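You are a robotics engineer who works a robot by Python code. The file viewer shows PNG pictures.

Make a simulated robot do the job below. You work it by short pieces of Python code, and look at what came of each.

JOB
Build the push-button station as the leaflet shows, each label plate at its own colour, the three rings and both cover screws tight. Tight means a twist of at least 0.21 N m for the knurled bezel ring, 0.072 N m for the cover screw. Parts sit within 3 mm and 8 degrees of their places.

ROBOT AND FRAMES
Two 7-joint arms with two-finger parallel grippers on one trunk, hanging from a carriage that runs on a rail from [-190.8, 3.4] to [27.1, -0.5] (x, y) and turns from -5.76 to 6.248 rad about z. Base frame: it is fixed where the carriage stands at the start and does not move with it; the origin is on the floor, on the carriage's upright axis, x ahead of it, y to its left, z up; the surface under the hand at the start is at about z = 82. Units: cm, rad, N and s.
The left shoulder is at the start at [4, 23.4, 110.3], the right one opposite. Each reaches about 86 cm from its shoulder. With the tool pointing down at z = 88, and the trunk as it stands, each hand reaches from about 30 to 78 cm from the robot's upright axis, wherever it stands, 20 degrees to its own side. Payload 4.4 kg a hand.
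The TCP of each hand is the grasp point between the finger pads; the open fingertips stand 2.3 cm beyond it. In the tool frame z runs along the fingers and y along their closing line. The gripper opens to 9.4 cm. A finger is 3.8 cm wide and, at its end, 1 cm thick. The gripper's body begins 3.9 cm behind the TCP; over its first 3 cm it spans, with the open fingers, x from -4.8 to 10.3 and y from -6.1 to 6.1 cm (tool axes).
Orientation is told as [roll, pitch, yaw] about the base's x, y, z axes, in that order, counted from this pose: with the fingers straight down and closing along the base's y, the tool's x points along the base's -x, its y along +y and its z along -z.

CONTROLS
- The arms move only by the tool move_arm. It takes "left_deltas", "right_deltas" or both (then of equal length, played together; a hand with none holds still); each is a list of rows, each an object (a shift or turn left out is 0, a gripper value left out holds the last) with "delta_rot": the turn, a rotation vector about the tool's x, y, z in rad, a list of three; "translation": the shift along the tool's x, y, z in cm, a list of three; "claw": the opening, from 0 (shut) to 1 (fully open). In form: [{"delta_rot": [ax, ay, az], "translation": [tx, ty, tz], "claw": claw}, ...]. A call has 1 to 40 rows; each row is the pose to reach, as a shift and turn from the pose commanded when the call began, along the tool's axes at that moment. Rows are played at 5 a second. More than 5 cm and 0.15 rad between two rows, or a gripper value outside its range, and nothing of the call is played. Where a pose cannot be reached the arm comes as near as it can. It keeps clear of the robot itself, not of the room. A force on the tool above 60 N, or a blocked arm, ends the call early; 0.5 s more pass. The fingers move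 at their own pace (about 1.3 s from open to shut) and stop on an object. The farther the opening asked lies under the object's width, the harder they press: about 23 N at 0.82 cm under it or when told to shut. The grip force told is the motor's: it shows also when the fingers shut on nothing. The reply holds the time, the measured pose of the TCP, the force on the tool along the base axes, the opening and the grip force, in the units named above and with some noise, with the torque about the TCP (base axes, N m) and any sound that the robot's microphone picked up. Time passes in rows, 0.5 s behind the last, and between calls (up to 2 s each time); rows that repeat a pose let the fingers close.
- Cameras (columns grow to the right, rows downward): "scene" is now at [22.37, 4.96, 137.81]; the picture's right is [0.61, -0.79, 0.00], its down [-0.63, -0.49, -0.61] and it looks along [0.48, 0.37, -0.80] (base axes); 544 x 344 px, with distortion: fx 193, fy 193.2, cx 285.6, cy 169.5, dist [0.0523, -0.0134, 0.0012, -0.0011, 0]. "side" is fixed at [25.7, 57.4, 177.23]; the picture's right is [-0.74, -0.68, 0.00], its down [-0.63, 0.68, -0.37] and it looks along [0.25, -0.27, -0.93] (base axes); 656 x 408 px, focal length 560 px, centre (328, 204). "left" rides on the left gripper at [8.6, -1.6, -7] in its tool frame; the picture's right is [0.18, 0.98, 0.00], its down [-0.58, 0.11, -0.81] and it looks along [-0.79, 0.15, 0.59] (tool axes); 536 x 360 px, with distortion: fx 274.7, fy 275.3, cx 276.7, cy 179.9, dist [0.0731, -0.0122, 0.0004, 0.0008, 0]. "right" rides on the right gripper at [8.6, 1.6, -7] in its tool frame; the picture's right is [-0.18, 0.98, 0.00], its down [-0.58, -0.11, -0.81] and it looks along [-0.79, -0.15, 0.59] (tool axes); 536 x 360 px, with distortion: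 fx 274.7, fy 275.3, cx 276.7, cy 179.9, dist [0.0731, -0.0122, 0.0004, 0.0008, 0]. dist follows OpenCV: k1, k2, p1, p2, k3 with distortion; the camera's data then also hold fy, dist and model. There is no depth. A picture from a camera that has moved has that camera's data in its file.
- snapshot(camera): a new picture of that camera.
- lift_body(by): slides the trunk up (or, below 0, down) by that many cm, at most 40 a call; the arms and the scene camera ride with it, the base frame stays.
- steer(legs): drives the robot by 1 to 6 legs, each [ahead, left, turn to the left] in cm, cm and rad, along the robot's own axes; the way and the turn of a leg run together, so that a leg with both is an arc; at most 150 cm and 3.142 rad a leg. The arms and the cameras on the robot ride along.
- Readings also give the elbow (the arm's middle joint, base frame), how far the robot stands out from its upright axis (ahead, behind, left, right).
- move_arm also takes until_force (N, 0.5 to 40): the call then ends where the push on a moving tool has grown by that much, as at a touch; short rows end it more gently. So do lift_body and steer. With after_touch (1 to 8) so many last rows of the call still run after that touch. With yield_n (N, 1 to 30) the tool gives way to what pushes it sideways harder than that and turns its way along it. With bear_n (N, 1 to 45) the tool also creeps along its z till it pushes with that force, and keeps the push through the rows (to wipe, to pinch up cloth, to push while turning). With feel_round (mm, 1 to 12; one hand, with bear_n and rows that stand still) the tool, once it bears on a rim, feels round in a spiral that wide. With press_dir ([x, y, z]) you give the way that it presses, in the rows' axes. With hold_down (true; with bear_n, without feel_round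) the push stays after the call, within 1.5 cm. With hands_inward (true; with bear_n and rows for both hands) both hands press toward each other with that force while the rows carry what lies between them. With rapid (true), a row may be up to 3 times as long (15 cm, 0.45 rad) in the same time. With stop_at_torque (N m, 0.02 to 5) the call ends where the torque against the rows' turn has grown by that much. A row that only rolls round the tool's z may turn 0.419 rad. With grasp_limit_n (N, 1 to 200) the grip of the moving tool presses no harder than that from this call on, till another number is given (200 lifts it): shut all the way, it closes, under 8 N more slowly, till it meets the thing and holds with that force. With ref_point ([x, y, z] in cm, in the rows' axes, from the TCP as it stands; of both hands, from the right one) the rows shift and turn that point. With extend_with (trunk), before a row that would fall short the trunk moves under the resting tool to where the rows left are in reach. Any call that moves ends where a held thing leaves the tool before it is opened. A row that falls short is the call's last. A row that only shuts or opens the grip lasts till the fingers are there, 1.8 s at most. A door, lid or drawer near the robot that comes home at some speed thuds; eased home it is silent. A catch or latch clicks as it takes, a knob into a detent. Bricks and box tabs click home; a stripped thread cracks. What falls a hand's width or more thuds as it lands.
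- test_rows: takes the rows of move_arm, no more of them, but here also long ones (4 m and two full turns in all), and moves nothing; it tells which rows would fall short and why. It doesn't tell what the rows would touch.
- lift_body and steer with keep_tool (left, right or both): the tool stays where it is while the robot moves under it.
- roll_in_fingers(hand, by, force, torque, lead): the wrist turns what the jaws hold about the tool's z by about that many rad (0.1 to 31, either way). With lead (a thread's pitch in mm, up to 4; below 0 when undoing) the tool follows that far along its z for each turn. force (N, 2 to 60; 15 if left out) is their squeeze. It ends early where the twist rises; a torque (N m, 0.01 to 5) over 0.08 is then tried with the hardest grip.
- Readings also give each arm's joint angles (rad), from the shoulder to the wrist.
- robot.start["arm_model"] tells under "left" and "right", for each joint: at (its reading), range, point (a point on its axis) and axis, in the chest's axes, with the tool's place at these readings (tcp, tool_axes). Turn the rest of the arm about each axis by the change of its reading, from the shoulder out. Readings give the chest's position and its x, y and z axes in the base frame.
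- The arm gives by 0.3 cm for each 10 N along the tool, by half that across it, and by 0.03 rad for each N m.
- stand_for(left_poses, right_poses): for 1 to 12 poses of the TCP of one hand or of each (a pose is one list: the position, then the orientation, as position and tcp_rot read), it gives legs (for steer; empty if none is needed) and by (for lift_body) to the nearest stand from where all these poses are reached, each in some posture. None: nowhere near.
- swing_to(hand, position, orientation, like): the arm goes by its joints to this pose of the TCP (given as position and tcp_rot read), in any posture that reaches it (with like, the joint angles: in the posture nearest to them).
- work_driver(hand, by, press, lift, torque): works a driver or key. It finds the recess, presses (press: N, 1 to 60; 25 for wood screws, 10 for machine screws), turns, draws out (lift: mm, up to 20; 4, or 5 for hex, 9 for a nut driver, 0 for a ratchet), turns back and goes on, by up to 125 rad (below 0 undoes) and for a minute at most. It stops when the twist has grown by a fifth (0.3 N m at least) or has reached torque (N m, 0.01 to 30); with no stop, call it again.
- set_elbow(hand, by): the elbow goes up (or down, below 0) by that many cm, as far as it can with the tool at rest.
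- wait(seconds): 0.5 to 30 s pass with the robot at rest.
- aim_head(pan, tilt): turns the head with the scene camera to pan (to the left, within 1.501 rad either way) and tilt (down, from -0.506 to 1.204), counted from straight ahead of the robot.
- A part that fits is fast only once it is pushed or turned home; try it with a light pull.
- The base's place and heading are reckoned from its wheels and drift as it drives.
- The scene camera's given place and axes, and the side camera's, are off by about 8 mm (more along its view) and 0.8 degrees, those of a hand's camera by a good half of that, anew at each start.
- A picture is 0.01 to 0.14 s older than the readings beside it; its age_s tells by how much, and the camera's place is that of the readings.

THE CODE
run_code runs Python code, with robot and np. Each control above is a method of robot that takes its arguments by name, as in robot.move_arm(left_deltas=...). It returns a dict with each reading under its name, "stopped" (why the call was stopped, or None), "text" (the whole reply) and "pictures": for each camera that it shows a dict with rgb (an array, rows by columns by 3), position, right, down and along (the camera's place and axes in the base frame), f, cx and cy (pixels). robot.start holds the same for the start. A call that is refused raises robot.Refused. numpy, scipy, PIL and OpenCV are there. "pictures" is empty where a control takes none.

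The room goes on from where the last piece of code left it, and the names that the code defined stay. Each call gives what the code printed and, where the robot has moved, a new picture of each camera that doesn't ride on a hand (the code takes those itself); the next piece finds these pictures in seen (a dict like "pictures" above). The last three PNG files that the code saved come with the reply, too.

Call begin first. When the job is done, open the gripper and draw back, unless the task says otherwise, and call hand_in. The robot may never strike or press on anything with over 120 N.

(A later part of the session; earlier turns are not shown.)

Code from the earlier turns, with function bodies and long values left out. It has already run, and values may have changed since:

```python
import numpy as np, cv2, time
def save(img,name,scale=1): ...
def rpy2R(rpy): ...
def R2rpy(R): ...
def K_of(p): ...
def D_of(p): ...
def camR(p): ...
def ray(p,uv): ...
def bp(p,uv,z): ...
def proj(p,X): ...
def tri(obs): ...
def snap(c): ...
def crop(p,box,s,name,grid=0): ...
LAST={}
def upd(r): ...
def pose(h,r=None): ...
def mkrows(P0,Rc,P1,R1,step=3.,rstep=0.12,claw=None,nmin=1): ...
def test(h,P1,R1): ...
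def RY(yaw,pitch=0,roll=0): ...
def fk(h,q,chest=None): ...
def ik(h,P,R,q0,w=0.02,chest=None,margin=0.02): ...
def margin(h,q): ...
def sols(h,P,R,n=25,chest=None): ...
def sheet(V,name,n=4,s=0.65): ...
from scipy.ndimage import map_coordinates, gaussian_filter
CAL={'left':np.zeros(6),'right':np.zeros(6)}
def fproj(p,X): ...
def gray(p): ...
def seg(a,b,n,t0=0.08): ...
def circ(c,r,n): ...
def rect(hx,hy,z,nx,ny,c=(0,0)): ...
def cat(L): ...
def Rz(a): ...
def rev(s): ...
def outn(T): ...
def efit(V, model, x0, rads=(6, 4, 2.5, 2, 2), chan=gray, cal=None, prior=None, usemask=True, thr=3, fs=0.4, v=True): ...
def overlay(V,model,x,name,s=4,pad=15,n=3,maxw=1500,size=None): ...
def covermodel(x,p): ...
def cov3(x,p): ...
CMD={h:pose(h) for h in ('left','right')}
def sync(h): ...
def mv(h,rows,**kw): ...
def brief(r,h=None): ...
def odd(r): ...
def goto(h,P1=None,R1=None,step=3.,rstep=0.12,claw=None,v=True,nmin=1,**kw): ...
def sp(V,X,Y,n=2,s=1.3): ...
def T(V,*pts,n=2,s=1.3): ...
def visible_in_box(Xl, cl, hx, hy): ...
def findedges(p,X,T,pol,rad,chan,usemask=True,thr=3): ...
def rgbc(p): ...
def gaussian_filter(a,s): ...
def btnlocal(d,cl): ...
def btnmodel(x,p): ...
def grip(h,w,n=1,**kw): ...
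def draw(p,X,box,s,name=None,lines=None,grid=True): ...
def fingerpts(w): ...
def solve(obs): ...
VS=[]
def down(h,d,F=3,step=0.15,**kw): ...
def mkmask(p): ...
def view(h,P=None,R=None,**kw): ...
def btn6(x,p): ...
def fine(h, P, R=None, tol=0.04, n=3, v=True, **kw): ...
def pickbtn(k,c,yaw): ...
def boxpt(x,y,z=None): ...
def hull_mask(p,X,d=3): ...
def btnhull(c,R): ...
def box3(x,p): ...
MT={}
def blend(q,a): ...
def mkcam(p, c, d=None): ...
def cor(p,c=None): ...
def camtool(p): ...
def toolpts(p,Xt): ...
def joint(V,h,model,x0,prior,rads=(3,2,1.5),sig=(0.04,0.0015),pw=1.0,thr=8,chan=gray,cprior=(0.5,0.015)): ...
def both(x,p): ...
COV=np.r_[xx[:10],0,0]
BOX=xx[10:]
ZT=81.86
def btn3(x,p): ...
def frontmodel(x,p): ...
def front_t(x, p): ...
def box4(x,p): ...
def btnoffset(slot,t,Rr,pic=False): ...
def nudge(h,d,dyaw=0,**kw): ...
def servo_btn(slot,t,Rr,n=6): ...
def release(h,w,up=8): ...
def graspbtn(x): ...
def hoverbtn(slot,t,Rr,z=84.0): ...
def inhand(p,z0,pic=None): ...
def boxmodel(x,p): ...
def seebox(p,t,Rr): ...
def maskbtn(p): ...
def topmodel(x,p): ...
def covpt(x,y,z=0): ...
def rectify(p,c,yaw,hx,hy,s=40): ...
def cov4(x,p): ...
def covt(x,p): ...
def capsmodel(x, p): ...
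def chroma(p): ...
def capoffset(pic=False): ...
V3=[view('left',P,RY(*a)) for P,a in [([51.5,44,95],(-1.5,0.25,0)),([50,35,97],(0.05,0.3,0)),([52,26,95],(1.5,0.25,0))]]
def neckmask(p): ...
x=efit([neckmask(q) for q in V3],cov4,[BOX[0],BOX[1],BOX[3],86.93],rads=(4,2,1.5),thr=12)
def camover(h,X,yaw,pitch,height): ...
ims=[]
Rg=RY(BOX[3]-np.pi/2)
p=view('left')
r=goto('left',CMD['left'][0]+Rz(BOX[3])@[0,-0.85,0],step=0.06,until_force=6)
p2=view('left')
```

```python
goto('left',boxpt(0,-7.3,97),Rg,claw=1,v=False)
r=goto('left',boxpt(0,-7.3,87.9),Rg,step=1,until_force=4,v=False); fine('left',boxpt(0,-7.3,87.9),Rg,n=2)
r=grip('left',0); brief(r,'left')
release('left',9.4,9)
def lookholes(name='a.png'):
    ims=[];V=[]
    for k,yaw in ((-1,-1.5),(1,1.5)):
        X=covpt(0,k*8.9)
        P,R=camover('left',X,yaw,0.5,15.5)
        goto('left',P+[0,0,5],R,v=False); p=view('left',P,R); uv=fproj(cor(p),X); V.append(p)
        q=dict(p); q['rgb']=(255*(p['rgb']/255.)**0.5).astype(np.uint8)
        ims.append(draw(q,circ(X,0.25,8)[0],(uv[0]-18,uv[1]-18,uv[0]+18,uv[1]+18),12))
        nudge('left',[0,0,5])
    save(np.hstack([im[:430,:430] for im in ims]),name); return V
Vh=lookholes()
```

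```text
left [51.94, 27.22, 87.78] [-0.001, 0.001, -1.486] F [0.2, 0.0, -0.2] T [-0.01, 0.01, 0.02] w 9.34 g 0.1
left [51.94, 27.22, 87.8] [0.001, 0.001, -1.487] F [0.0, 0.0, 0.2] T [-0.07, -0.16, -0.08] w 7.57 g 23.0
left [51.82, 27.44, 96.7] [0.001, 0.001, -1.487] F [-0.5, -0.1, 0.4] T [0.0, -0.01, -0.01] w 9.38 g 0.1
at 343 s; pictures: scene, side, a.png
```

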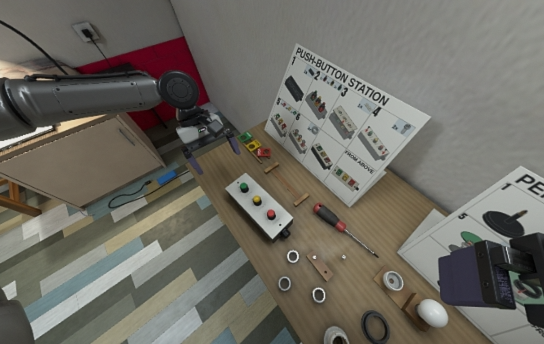

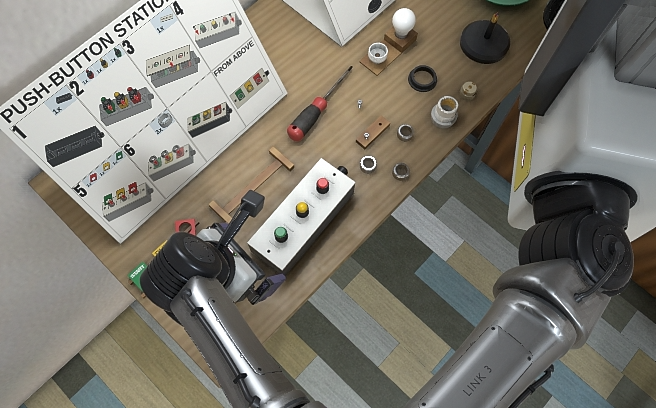

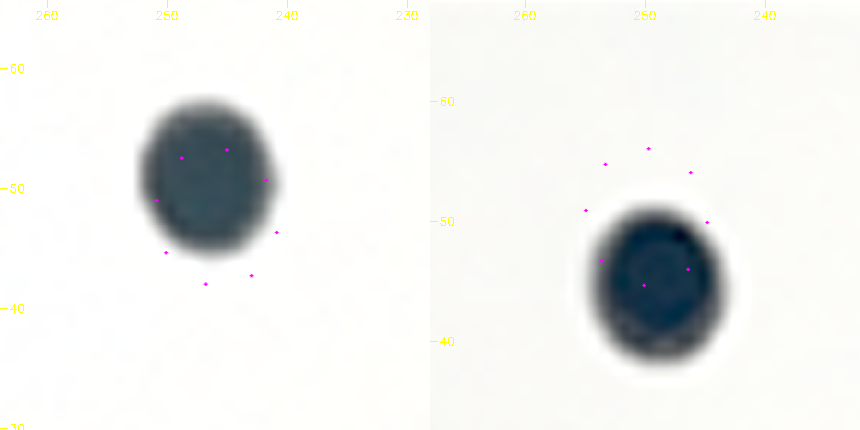

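```python
COV[1]-=0.18; COV[0]+=0.03
VS2=[]
goto('left',[54,22,98],RY(0.6,0.1),v=False)
for P,a in [([59.5,9.8,88.5],(0.0,0.0,0)),([59.5,9.8,88.5],(-1.4,0.0,0)),([53.9,14.5,89],(-1.4,0,0)),([53.9,14.5,89],(0,0,0))]:
    VS2.append(view('left',P,RY(*a)))
goto('left',[53.9,14.5,95],v=False)
ims=[]
for q,X in zip(VS2,[(59.6,9.8,82.8)]*2+[(53.86,14.55,83.6)]*2):
    uv=fproj(cor(q),X).round(); ims.append(draw(q,None,(uv[0]-30,uv[1]-30,uv[0]+30,uv[1]+30),11))
save(np.vstack([np.hstack(ims[:2]),np.hstack(ims[2:])]),'a.png')
```

```text
at 357 s; pictures: scene, side, a.png
```

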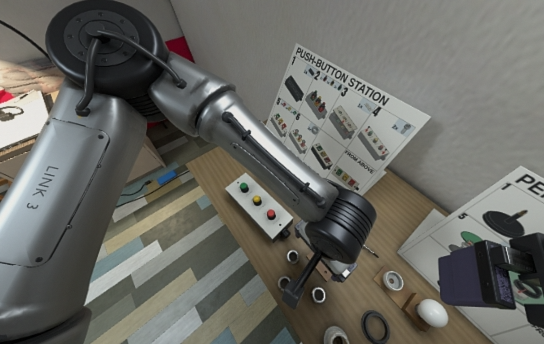

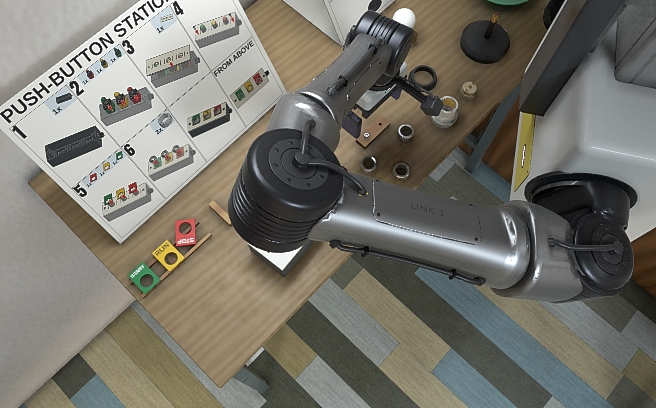

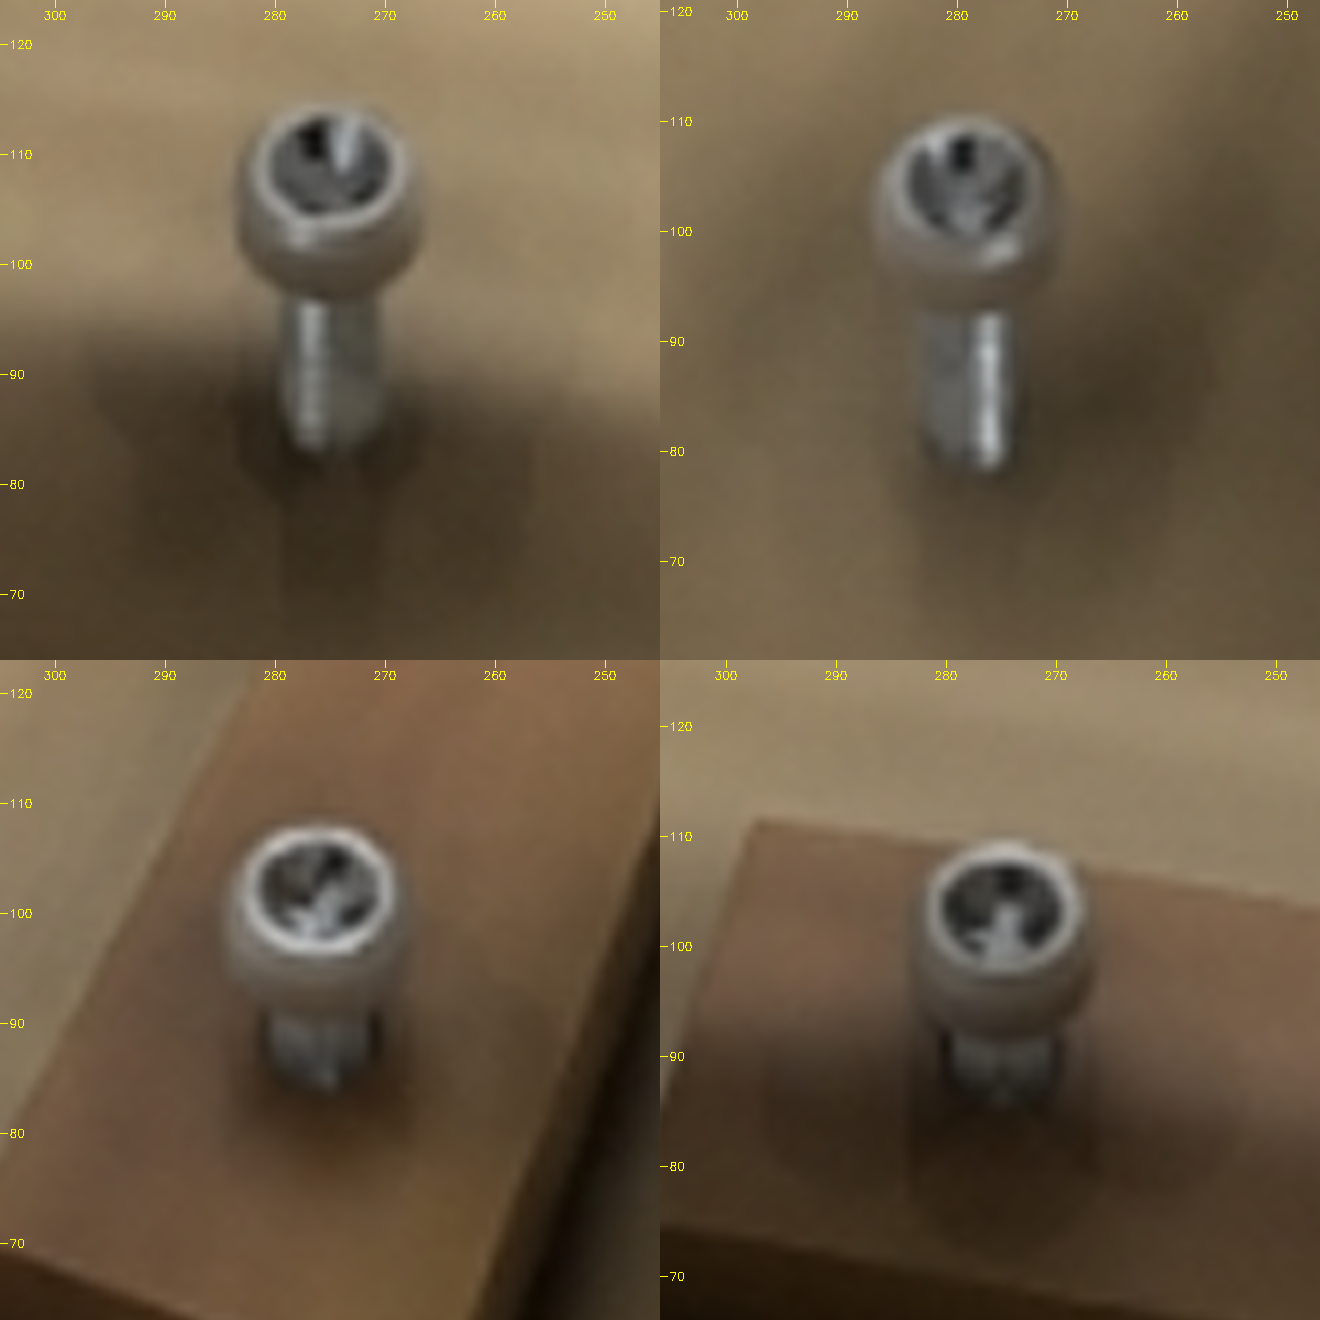

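```python
c=[cor(q) for q in VS2]
SA,e=tri([(c[0],(275,109)),(c[1],(279,104.2))]); print('free',SA,e)
SB,e=tri([(c[2],(276,102)),(c[3],(275,103.5))]); print('holder',SB,e)
print(bp(c[0],(274.8,82.7),ZT),bp(c[1],(279,78),ZT))
d=np.linalg.norm(SA-c[0]['position']); zc=(SA-c[0]['position'])@c[0]['along']; print('head dia',17.2*zc/274.7,'shank',9.2*(zc+0.8)/274.7)
def silh(c,r,z0,z1,cam,n,ax=np.array([0,0,1.])):
    d=cam-c; d=d-ax*(d@ax); d/=np.linalg.norm(d); s=np.cross(ax,d)
    return cat([seg(c+k*r*s+ax*z0,c+k*r*s+ax*z1,n) for k in (-1,1)])
def screwmodel(x,p):
    c=np.array(x[:3]); rt,rh,rs,L=x[3:7]
    A=circ(c,rt,16); B=silh(c,rh,-0.28,-0.1,p['position'],3); C=silh(c,rs,-L+0.1,-0.9,p['position'],5)
    X,Tt=cat([A,B,C]); return X,Tt,np.r_[-np.ones(16),np.zeros(16)],np.ones(32,bool)
xa=efit(VS2[:2],screwmodel,[*SA,0.26,0.4,0.23,1.9],rads=(2,1.5),chan=rgbc,thr=3,prior=[1,1,1,.1,.1,.1,.01]); print(xa)
```

```text
free [59.693  9.809 83.866] [array([ 0.2, -0.3]), array([0.2, 0.3])]
holder [53.935 14.492 84.181] [array([-0.3, -0.5]), array([-0.3,  0.5])]
[59.562  9.774 81.86 ] [59.633 10.004 81.86 ]
head dia 0.8880284766963578 shank 0.501784840850929
n [30, 28] med [0.22, 0.54]
[59.726  9.804 83.84   0.272  0.299  0.225  1.9  ]
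at 357 s; pictures: none, as the robot has not moved
```

```python
def headmodel(x,p):
    c=np.array(x[:3]); A=circ(c,0.275,16); B=silh(c,0.425,-0.3,-0.12,p['position'],3)
    X,Tt=cat([A,B]); return X,Tt,np.r_[-np.ones(16),np.zeros(6)],np.ones(22,bool)
def seehead(p,S,rads=(3,2,1.5)):
    q=dict(p); q['mask']=np.zeros((360,536),np.uint8)
    # coarse: template-free search for a dark disc in a bright ring
    pc=cor(p); g=gaussian_filter(gray(p),0.6); best=None
    ring=circ([0,0,0],0.33,20)[0]; inn=np.vstack([circ([0,0,0],0.2,12)[0],circ([0,0,0],0.1,6)[0]])
    for dx in np.arange(-.3,.31,0.02):
        for dy in np.arange(-.3,.31,0.02):
            c=S+[dx,dy,0]; a=fproj(pc,ring+c); b=fproj(pc,inn+c)
            s=np.median(map_coordinates(g,[a[:,1],a[:,0]],order=1))-np.mean(map_coordinates(g,[b[:,1],b[:,0]],order=1))
            if best is None or s>best[0]: best=(s,c)
    c=best[1]; f=lambda y,pp: headmodel([y[0],y[1],S[2]],pp)
    x=efit([q],f,c[:2],rads=(1.5,1.5),chan=rgbc,thr=3,v=False,prior=[.05,.05])
    return np.array([x[0],x[1],S[2]]),best[0]
def intool(p,X): P,R=cor(p)['tb']; return R.T@(np.array(X)-P)
def zoom(p,X,pts=None,hw=30,s=10):
    uv=fproj(cor(p),X).round(); return draw(p,pts,(uv[0]-hw,uv[1]-hw,uv[0]+hw,uv[1]+hw),s)
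XS=1.0
def overscrew(S,z,n=4):
    R=RY(0.08); P=S-R@[XS,0,0]; P[2]=z
    goto('left',P,R,step=0.7,v=False,until_force=3)
    for i in range(n):
        p=view('left'); c,s=seehead(p,S); t=intool(p,c); e=R@(np.array([t[0]-XS,t[1]+0.03,0])); dz=z-cor(p)['tb'][0][2]
        print('head',c,'in tool',t,'score',round(s,1))
        if abs(t[1]+0.03)<0.035 and abs(t[0]-XS)<0.12 and abs(dz)<0.08: break
        if np.abs(e).max()>0.35: print('too far'); break
        nudge('left',[e[0]*.9,e[1]*.9,dz*.8],step=0.3)
    return p,c
goto('left',SB+[1,0.08,6],RY(0.08),claw=2.2/9.4,v=False)
p,c=overscrew(SB,87.0)
save(zoom(p,c,headmodel(c,cor(p))[0],50,6),'a.png')
```

```text
head [54.02  14.506 84.181] in tool [ 0.921 -0.016  2.867] score 37.0
at 360 s; pictures: scene, side, a.png
```

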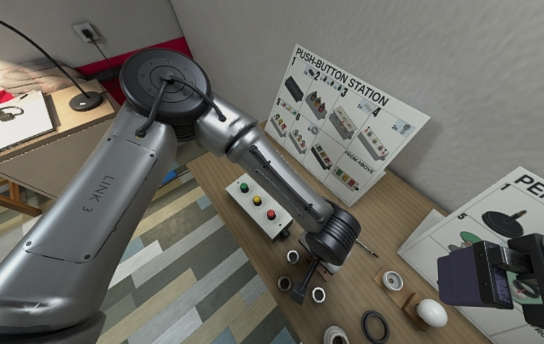

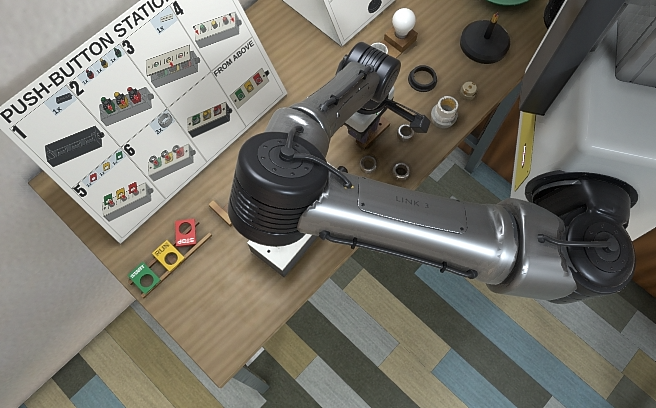

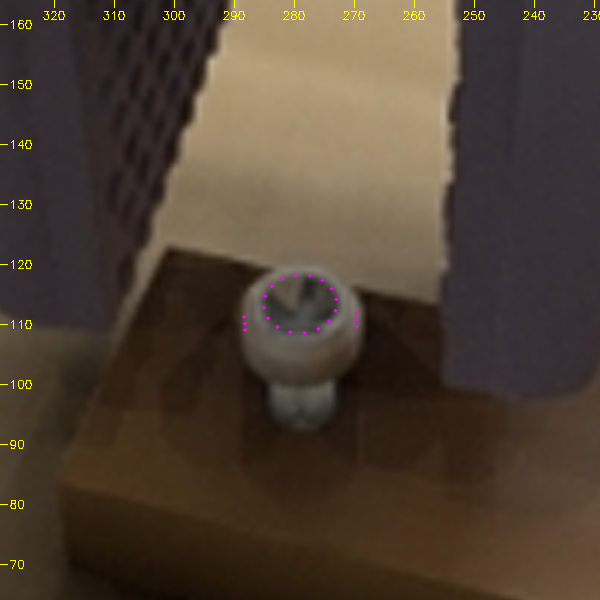

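```python
SB=c
p,c=overscrew(SB,85.85)
r=grip('left',0); brief(r,'left'); pg=view('left')
nudge('left',[0,0,1.6],step=0.3); nudge('left',[0,0,6],step=1.5); ph=view('left'); brief(LAST,'left')
save(np.hstack([draw(q,None,(245,70,315,160),7) for q in (p,pg,ph)]),'a.png')
```

```text
head [53.894 14.48  84.181] in tool [ 1.112 -0.075  1.586] score 34.0
head [53.927 14.549 84.181] in tool [0.987 0.017 1.643] score 36.2
head [54.018 14.458 84.181] in tool [0.916 0.023 1.819] score 29.0
head [53.966 14.488 84.181] in tool [ 1.07  -0.062  1.626] score 37.6
left [55.04, 14.63, 85.82] [0.002, 0.002, 0.079] F [-0.7, 0.1, 0.3] T [0.0, -0.02, 0.02] w 0.81 g 22.9
left [54.83, 14.49, 93.34] [0.002, 0.002, 0.081] F [-0.2, -0.3, -0.2] T [0.0, 0.01, 0.02] w 0.81 g 23.5
at 369 s; pictures: scene, side, a.png
```

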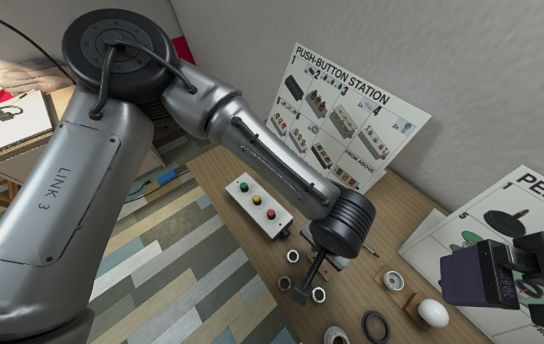

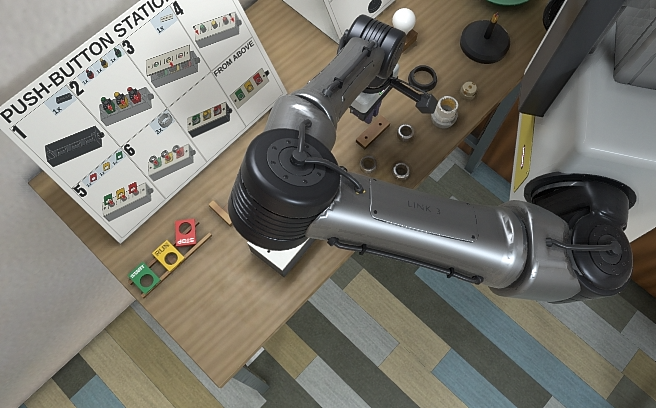

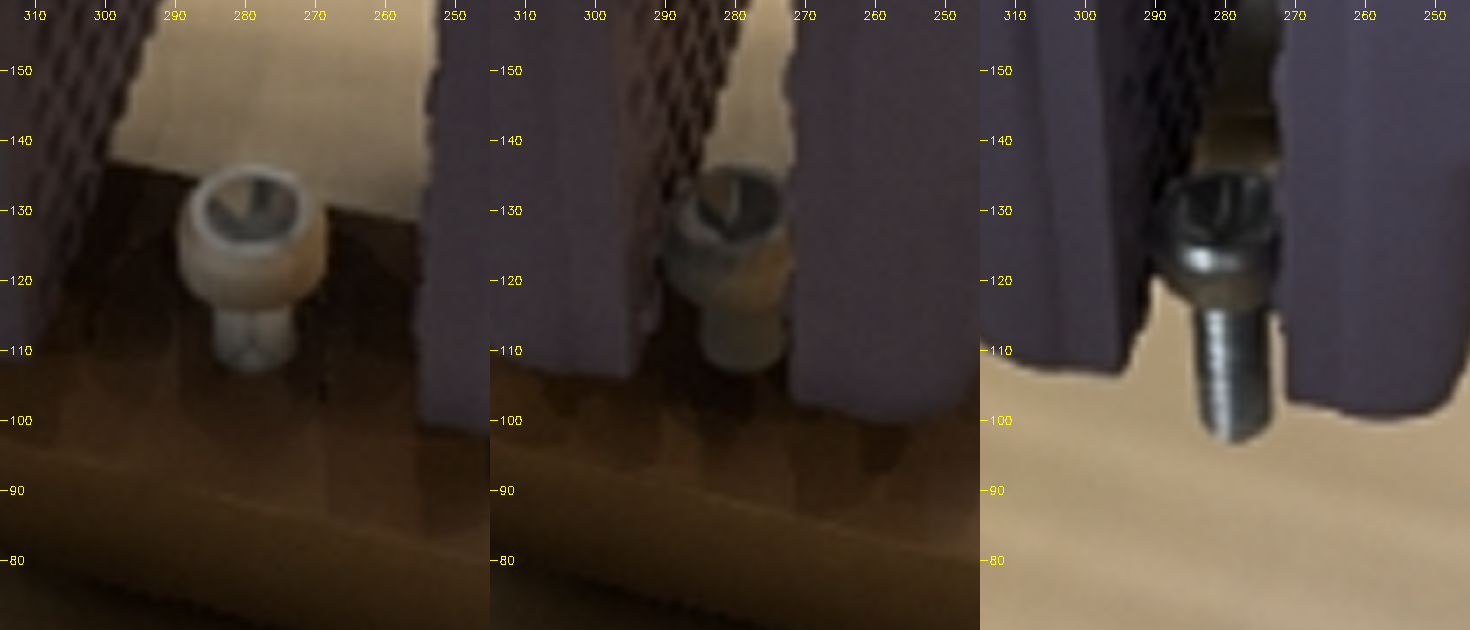

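```python
def tipfit(ph,head):
    ct=camtool(ph); q=dict(ct); q['mask']=np.zeros((360,536),np.uint8)
    def m(x,p):
        c=np.array([x[0],x[1],head[2]+2.0]); ax=(head-c); ax/=np.linalg.norm(ax)
        A=silh(c,x[2],0.1,0.9,p['position'],6,ax); X,Tt=circ(c,x[2]*0.9,24); k=((p['position']-X)[:,:2]*(X-c)[:,:2]).sum(1)>0.5*0.2*8
        X,Tt=cat([A,(X,Tt)]); return X,Tt,0,np.r_[np.ones(12,bool),k]
    x=efit([q],m,[head[0],head[1],0.235],rads=(2,1.5,1.5),chan=rgbc,thr=5,prior=[.3,.3,.05],v=False); print('tip in tool',x,'head',head)
    return np.array([x[0],x[1],head[2]+2.0])
def seehole(p,H,extra=None):
    q=dict(p); q['mask']=np.zeros((360,536),np.uint8) if extra is None else extra
    pc=cor(p); g=gaussian_filter(gray(p),0.6); best=None
    ring=circ([0,0,0],0.38,20)[0]; inn=np.vstack([circ([0,0,0],0.2,12)[0],circ([0,0,0],0.1,6)[0]])
    def samp(X):
        a=fproj(pc,X); k=q['mask'][a[:,1].round().astype(int),a[:,0].round().astype(int)]==0
        return map_coordinates(g,[a[k,1],a[k,0]],order=1)
    for dx in np.arange(-.3,.31,0.03):
        for dy in np.arange(-.3,.31,0.03):
            c=H+[dx,dy,0]; a=samp(ring+c); b=samp(inn+c)
            if len(a)<6 or len(b)<5: continue
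            s=a.mean()-b.mean()
            if best is None or s>best[0]: best=(s,c)
    def m(x,pp):
        X,Tt=rev(circ([x[0],x[1],H[2]],x[2],24)); return X,Tt,1,np.ones(24,bool)
    x=efit([q],m,[*best[1][:2],0.28],rads=(2,1.5),thr=5,v=False,prior=[.1,.1,.02])
    return np.array([x[0],x[1],H[2]]),x[2],best[0]
def screwmask(p,head,tip):
    m=hull_mask(p,toolpts(p,np.vstack([circ(tip,0.24,12)[0],circ(head,0.24,12)[0]])),1)
    w=p['w']/2
    for sy in (-1,1): m|=hull_mask(p,toolpts(p,[[a*1.95,sy*(w+b)-0.06,c] for a in(-1,1) for b in(-0.02,1.0) for c in(0,2.1)]),1)
    return m
def holeoffset(H,head,tip,pic=None):
    p=view('left'); c,r,s=seehole(p,H,screwmask(p,head,tip)); tw=toolpts(p,tip); e=c-tw
    print('hole',c[:2],'r',round(r,2),'score',round(s),'move',e[:2],'tip over cover',round(-e[2],2))
    if pic: save(zoom(p,c,np.vstack([circ(c,r,12)[0],circ(tw,0.23,8)[0]]),32,10),pic)
    return e,c
head=np.array([1.07,-0.06,1.63]); tip=tipfit(ph,head)
H=covpt(0,-8.9); R=RY(0.08)
P=H-R@tip
goto('left',P+[0,0,5],R,v=False); goto('left',P+[0,0,0.9],R,step=0.8,until_force=3)
e,c=holeoffset(H,head,tip,'a.png')
```

```text
tip in tool [ 1.024 -0.037  0.242] head [ 1.07 -0.06  1.63]
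left [53.13, 25.78, 91.33] [-0.001, 0.002, 0.078] F [0.5, -0.3, -0.4] T [0.0, 0.03, 0.01] w 0.81 g 22.9
hole [52.145 25.696] r 0.28 score 60 move [0.011 0.02 ] tip over cover 0.85
at 373 s; pictures: scene, side, a.png
```

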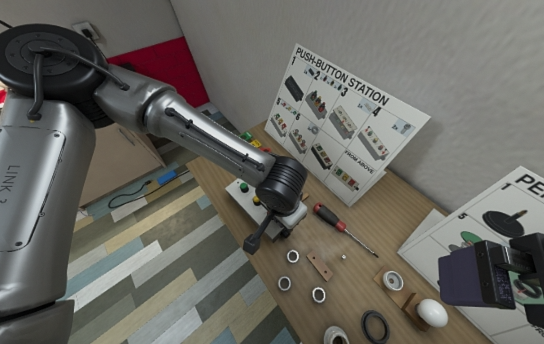

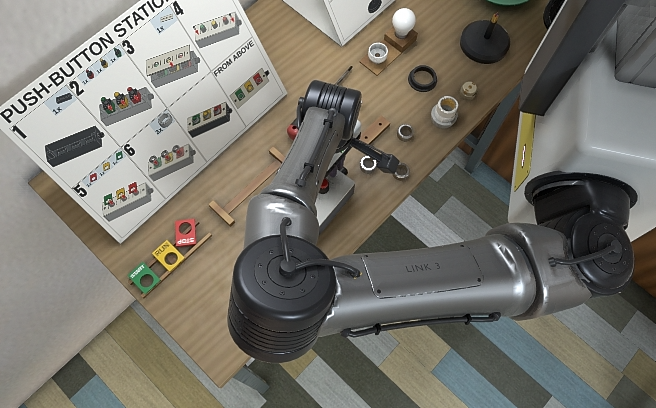

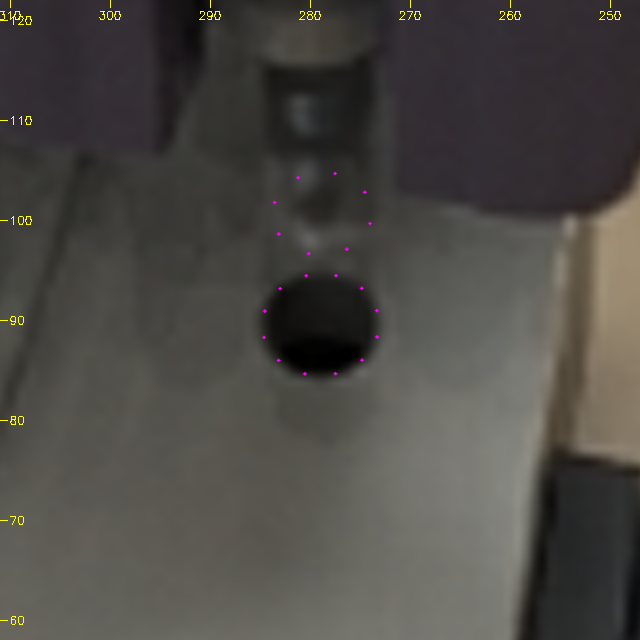

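```python
H=c.copy()
def insert(H,head,tip):
    for i in range(5):
        e,c=holeoffset(H,head,tip)
        if np.abs(e[:2]).max()>0.3: return False
        if np.abs(e[:2]).max()<0.04 and -e[2]<0.4: break
        nudge('left',[e[0]*.8,e[1]*.8,(e[2]+0.25)*0.9],step=0.25)
    z0=pose('left')[0][2]
    r=goto('left',CMD['left'][0]+[0,0,e[2]-1.05],step=0.07,until_force=2.5)
    p=view('left'); print('tip depth',H[2]-toolpts(p,tip)[2])
    save(zoom(p,H+[0,0,0.5],None,40,8),'a.png'); return True
insert(H,head,tip)
```

```text
hole [52.213 25.651] r 0.28 score 61 move [0.044 0.019] tip over cover 0.92
hole [52.111 25.631] r 0.28 score 26 move [ 0.115 -0.042] tip over cover 0.32
hole [51.938 25.596] r 0.28 score 45 move [-0.113 -0.066] tip over cover 0.19
hole [52.18  25.606] r 0.28 score 22 move [ 0.142 -0.023] tip over cover 0.35
hole [52.155 25.634] r 0.28 score 43 move [-0.049  0.1  ] tip over cover 0.2
left [53.16, 25.7, 89.59] [-0.001, 0.0, 0.078] F [-0.6, -0.4, 2.6] T [0.01, 0.05, 0.03] w 0.81 g 22.8
tip depth 1.019973043766882
at 383 s; pictures: scene, side, a.png
```

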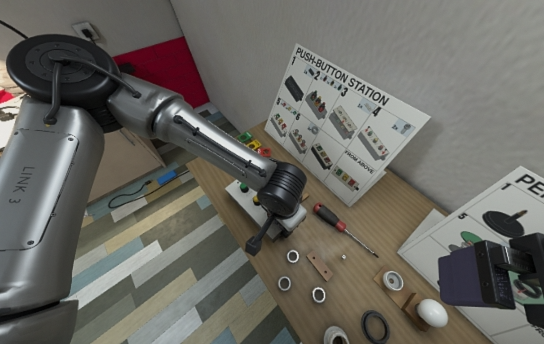

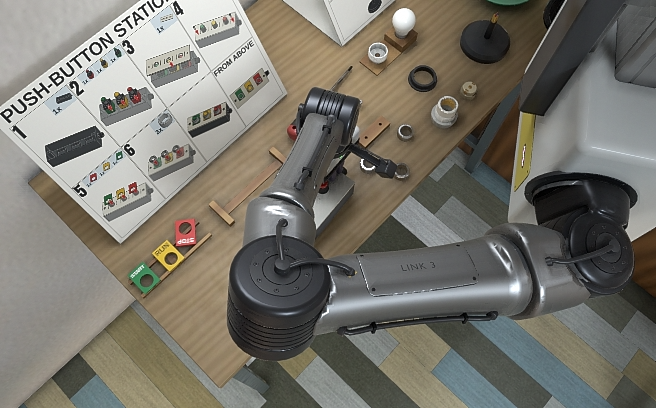

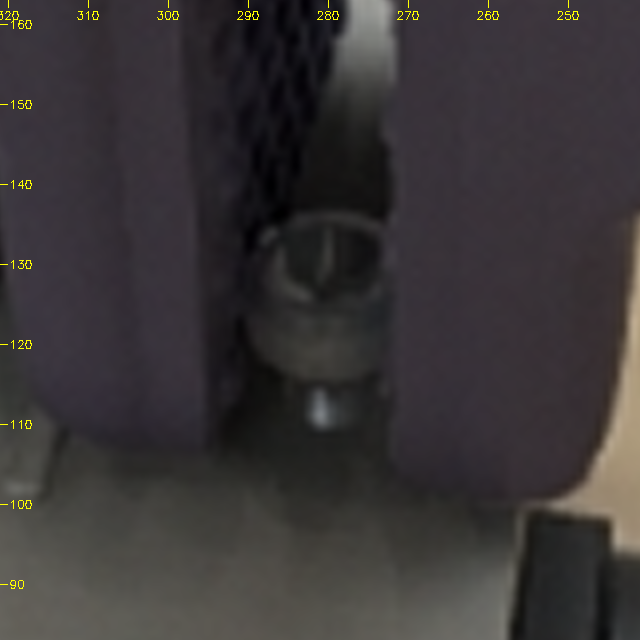

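```python
r=grip('left',1.4); brief(r,'left'); nudge('left',[0,0,1.2],step=0.4); p=view('left'); a=zoom(p,H+[0,0,0.6],None,40,6)
nudge('left',[0,0,5],step=1.5)
goto('left',SA+[1,0.08,9],RY(0.08),claw=2.4/9.4,v=False)
p,c=overscrew(SA,87.2,1); SA=(SA+c)/2
p,c=overscrew(SA,85.5,6)
save(np.hstack([a,zoom(p,c,headmodel(c,cor(p))[0],40,6)]),'a.png')
```

```text
left [53.17, 25.73, 89.59] [0.001, 0.002, 0.08] F [0.1, 0.8, 3.2] T [0.0, 0.03, 0.0] w 1.41 g 0.3
head [59.784  9.909 83.866] in tool [0.949 0.059 3.402] score 26.7
head [59.818  9.896 83.866] in tool [ 1.053 -0.003  1.711] score 12.7
at 393 s; pictures: scene, side, a.png
```

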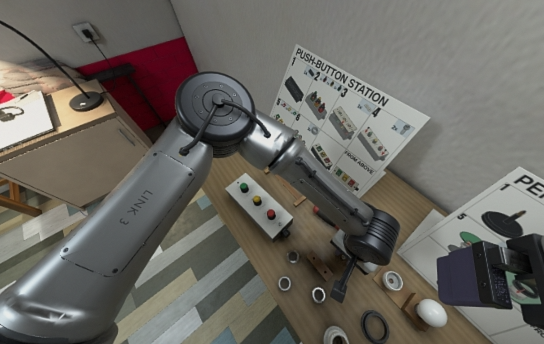

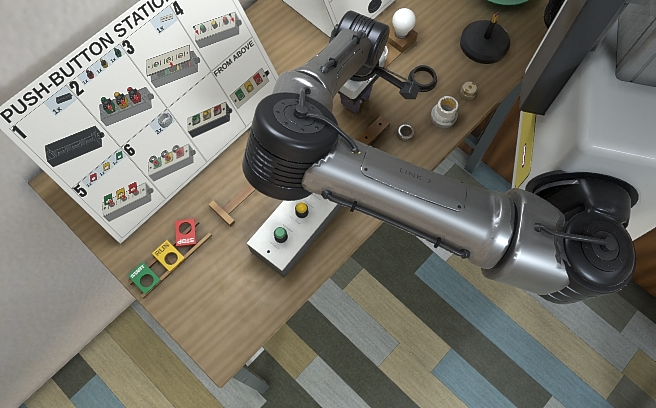

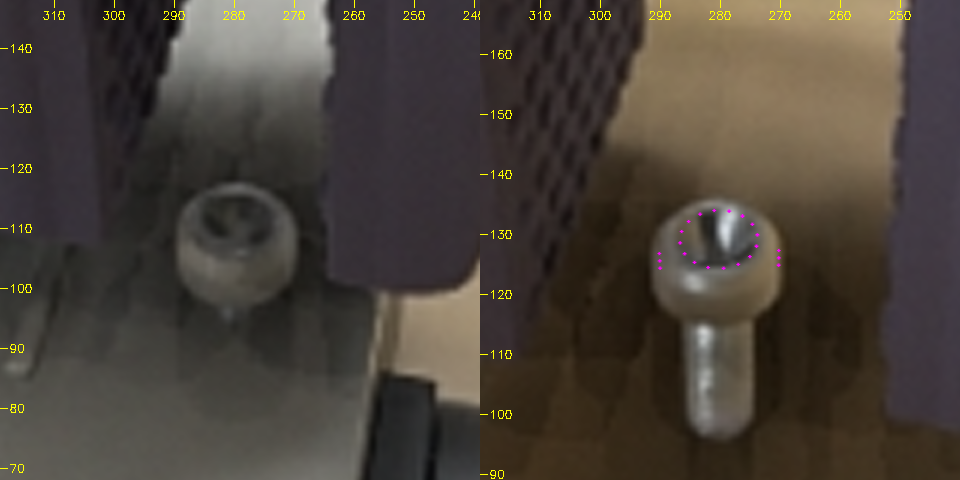

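```python
head=intool(p,c); r=grip('left',0); brief(r,'left'); pg=view('left')
nudge('left',[0,0,1],step=0.4); nudge('left',[0,0,3],step=1.5); ph=view('left'); brief(LAST,'left')
head[1]=-0.05; tip=tipfit(ph,head)
save(np.hstack([draw(q,toolpts(q,np.vstack([circ(head,0.27,12)[0],circ(tip,0.22,8)[0]])),(245,70,315,160),6) for q in (pg,ph)]),'b.png')
H=covpt(0,8.9); R=RY(0.08); P=H-R@tip
if LAST['left_gripper_width']>0.7:
    nudge('left',[0,0,7]); goto('left',P+[0,0,6],R,v=False); goto('left',P+[0,0,0.8],R,step=0.8,until_force=3)
    e,c=holeoffset(H,head,tip,'a.png')
```

```text
left [60.88, 10.1, 85.66] [-0.001, 0.0, 0.078] F [0.2, 0.3, 0.2] T [-0.02, -0.03, 0.01] w 0.8 g 23.0
left [60.77, 9.91, 89.48] [-0.001, 0.0, 0.078] F [-0.2, -0.2, -1.0] T [0.01, -0.01, 0.03] w 0.79 g 22.8
tip in tool [ 1.026 -0.029  0.202] head [ 1.053 -0.05   1.711]
left [51.49, 43.48, 91.23] [-0.001, 0.0, 0.078] F [-0.2, 0.3, -0.4] T [0.01, -0.01, 0.01] w 0.79 g 23.1
hole [50.698 43.49 ] r 0.28 score 63 move [0.182 0.096] tip over cover 0.67
at 404 s; pictures: scene, side, b.png, a.png
```

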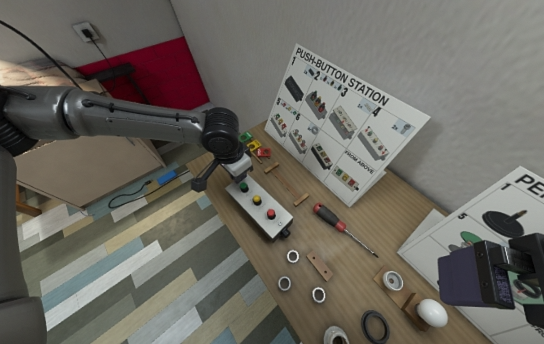

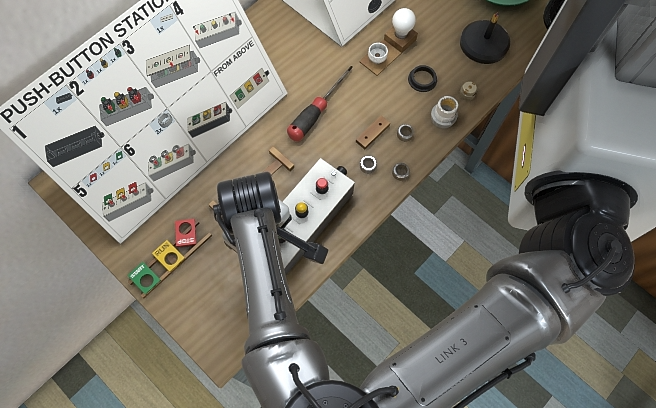

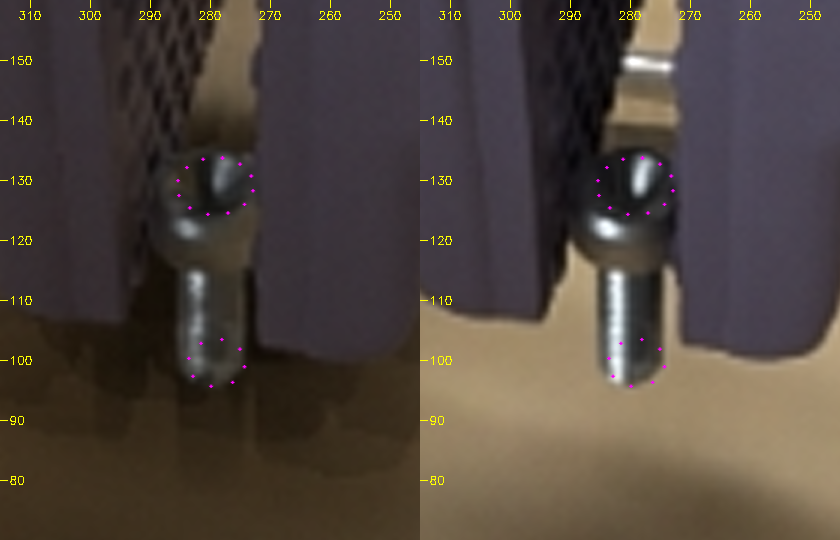

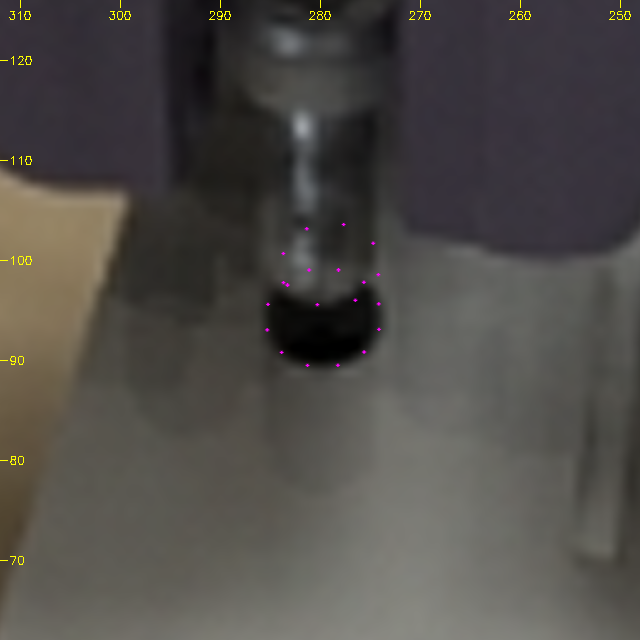

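```python
H=np.array([50.66,43.47,COV[2]])
def insert(H,head,tip,depth=0.95):
    for i in range(5):
        e,c=holeoffset(H,head,tip)
        if np.abs(e[:2]).max()>0.3: return False
        if abs(e[0])<0.07 and abs(e[1])<0.05 and -e[2]<0.45: break
        g=0.9 if i==0 else 0.55
        nudge('left',[e[0]*g,e[1]*g,(e[2]+0.3)*g],step=0.25)
    r=goto('left',CMD['left'][0]+[0,0,e[2]-depth],step=0.07,until_force=2.5)
    p=view('left'); d=H[2]-toolpts(p,tip)[2]; print('tip depth',d)
    save(zoom(p,H+[0,0,0.5],None,40,6),'a.png'); return d
d=insert(H,head,tip)
```

```text
hole [50.698 43.493] r 0.28 score 63 move [0.172 0.093] tip over cover 0.68
hole [50.687 43.474] r 0.28 score 52 move [-0.054 -0.006] tip over cover 0.28
left [51.81, 43.54, 89.72] [-0.001, 0.0, 0.078] F [0.3, -0.1, -0.3] T [0.01, 0.04, -0.01] w 0.79 g 23.1
tip depth 0.89221175467938
at 410 s; pictures: scene, side, a.png
```

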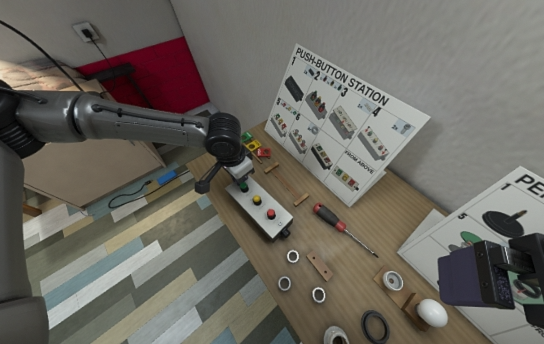

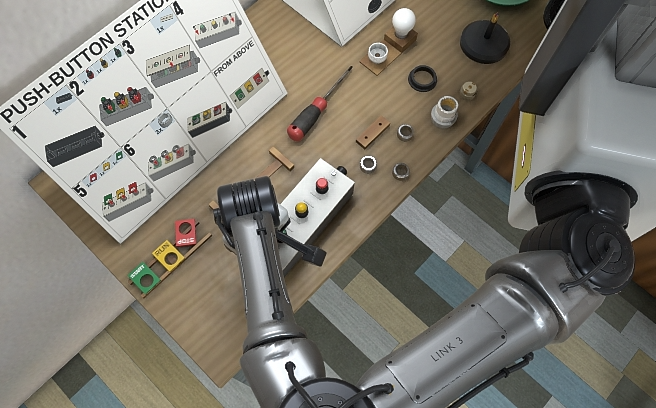

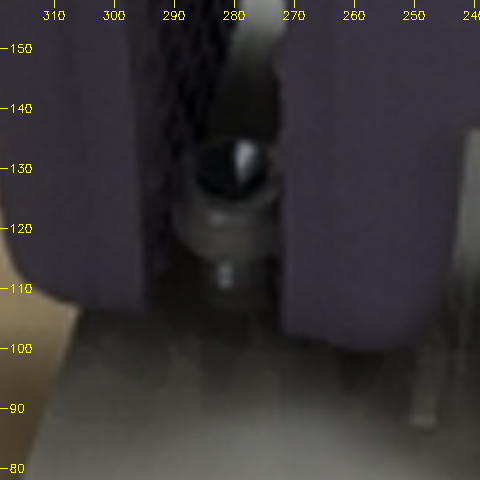

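```python
r=grip('left',1.4); nudge('left',[0,0,1.2],step=0.4); nudge('left',[0,0,4],step=1.5); grip('left',9.4)
def surveyscrews(name='a.png',z=93.0):
    ims=[];out={}
    for k,yaws in ((1,(0.08,-1.5)),(-1,(0.08,1.3))):
        H=covpt(0,k*8.9); V=[view('left',[H[0],H[1],z],RY(y,-0.1)) for y in yaws]; out[k]=V
        ims+=[zoom(q,H+[0,0,0.4],[H,H+[0,0,0.5],H+[0,0,1.0]],22,8) for q in V]
    save(np.hstack(ims),name); return out
SV=surveyscrews()
VD=[view('left',P,RY(*a)) for P,a in [([62,15,96],(0.1,0.2,0)),([64,22,95],(-1.2,0.2,0)),([64,9,96],(-0.6,0.2,0))]]
sheet(VD,'b.png',2,1.3)
```

```text
at 434 s; pictures: scene, side, a.png, b.png
```

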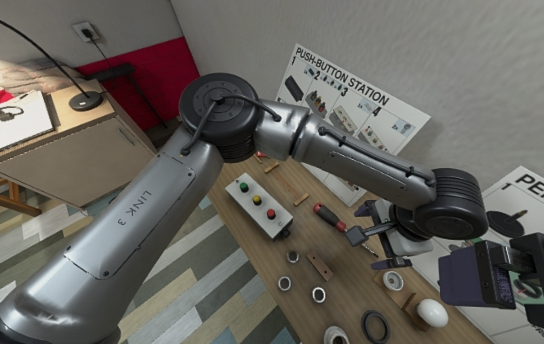

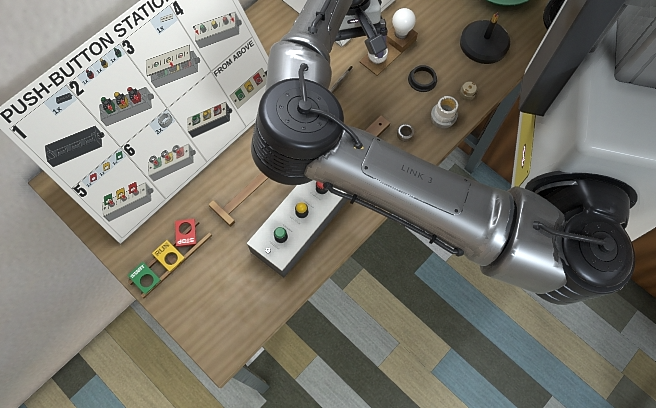

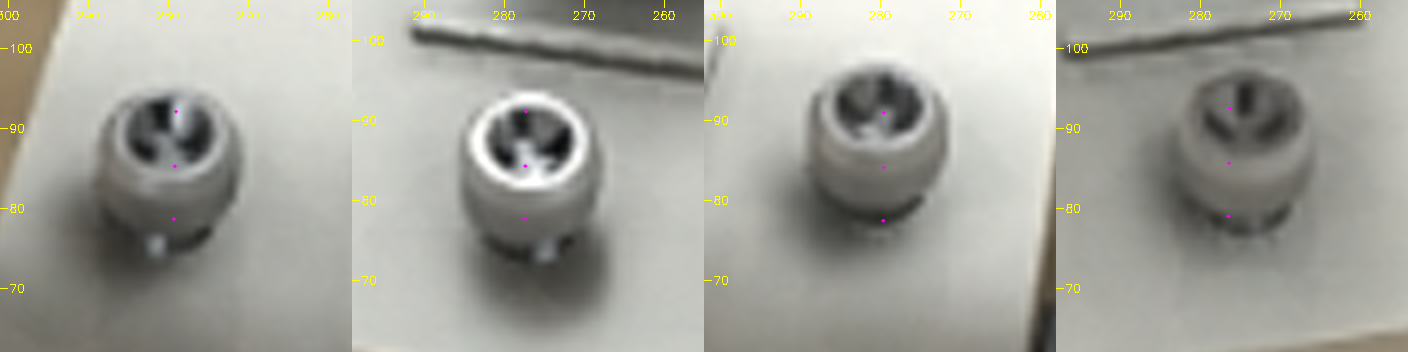

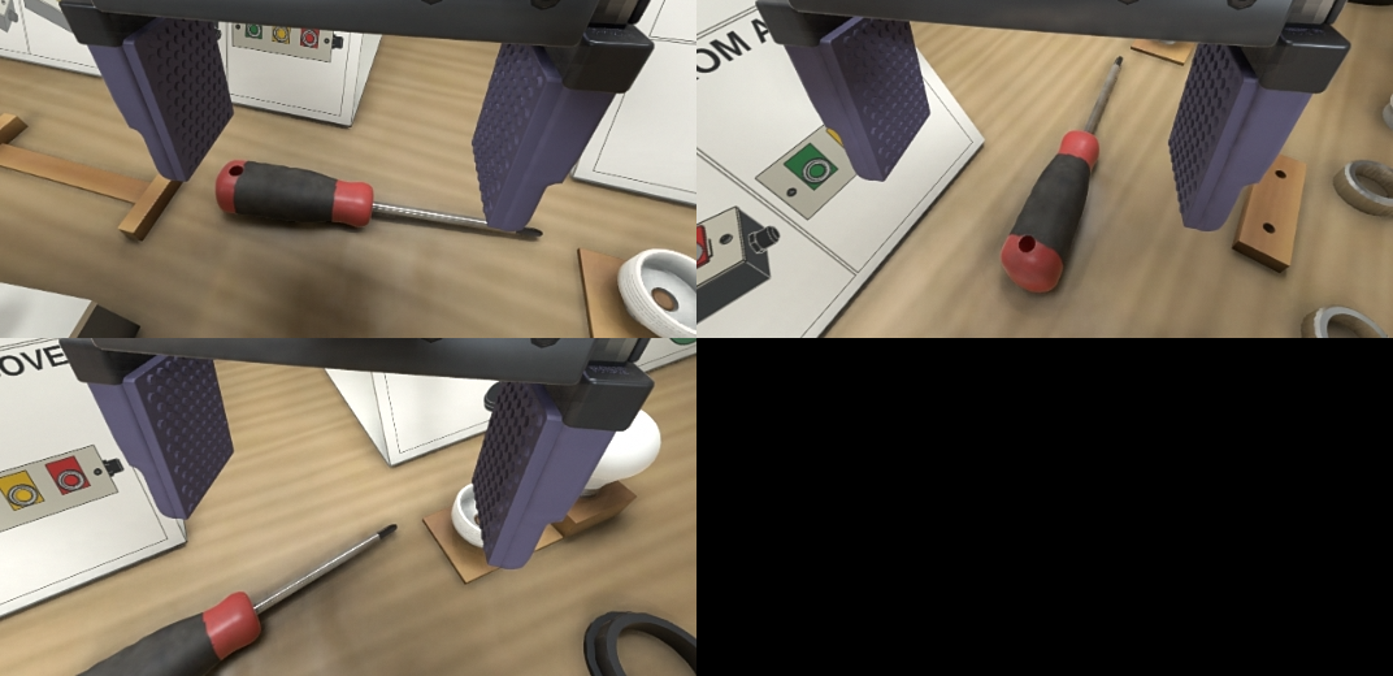

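```python
for k,uvs in ((1,[(280,89.2),(276.7,87.5)]),(-1,[(280.2,91.7),(274.5,92)])):
    print(k,tri([(cor(q),uv) for q,uv in zip(SV[k],uvs)]))
DT,e=T(VD,(543,234),(1120,57),(397,526)); print('tip',DT,e)
DJ,e=T(VD,(371,208),(1089,133),(255,609)); print('junction',DJ,e)
print('hole',T(VD,(236,170),(1027,244)))
ax=(DJ-DT)/np.linalg.norm(DJ-DT); print(ax,np.linalg.norm(DJ-DT))
def rectplane(p,o,ex,ey,xr,yr,s=60):
    pc=cor(p); xs=np.arange(*xr,1/s); ys=np.arange(*yr,1/s); G=np.meshgrid(xs,ys)
    X=o+G[0][...,None]*ex+G[1][...,None]*ey; uv=fproj(pc,X).astype(np.float32)
    im=cv2.remap(p['rgb'],uv[...,0],uv[...,1],cv2.INTER_CUBIC)
    for a in range(int(np.ceil(xr[0])),int(xr[1])+1):
        X_=int((a-xr[0])*s); cv2.line(im,(X_,0),(X_,10),(255,255,0),1); cv2.putText(im,str(a),(X_-6,24),0,0.45,(255,255,0),1)
    for b in np.arange(np.ceil(yr[0]*2)/2,yr[1],0.5):
        Y_=int((b-yr[0])*s)
        for X_ in range(0,im.shape[1],15): cv2.circle(im,(X_,Y_),0,(0,255,255) if b else (255,0,255),-1)
    return im
ims=[]
for q in (VD[0],VS[2],VD[1]):
    d=cor(q)['position']-DJ; ey=np.cross(ax,d); ey/=np.linalg.norm(ey); ims.append(rectplane(q,DT,ax,ey,(-1,21),(-2.2,2.2),62))
save(np.vstack(ims),'a.png')
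```

```text
1 (array([50.625, 43.427, 87.707]), [array([ 0.1, -0.2]), array([0.1, 0.2])])
-1 (array([52.101, 25.692, 87.807]), [array([-0.1, -0.2]), array([-0.1,  0.2])])
tip [66.787  3.857 82.295] 1.1
junction [65.032 14.028 83.831] 2.2
hole (array([64.543, 22.826, 85.   ]), 0.4)
[-0.168  0.975  0.147] 10.434384868557935
at 434 s; pictures: a.png
```

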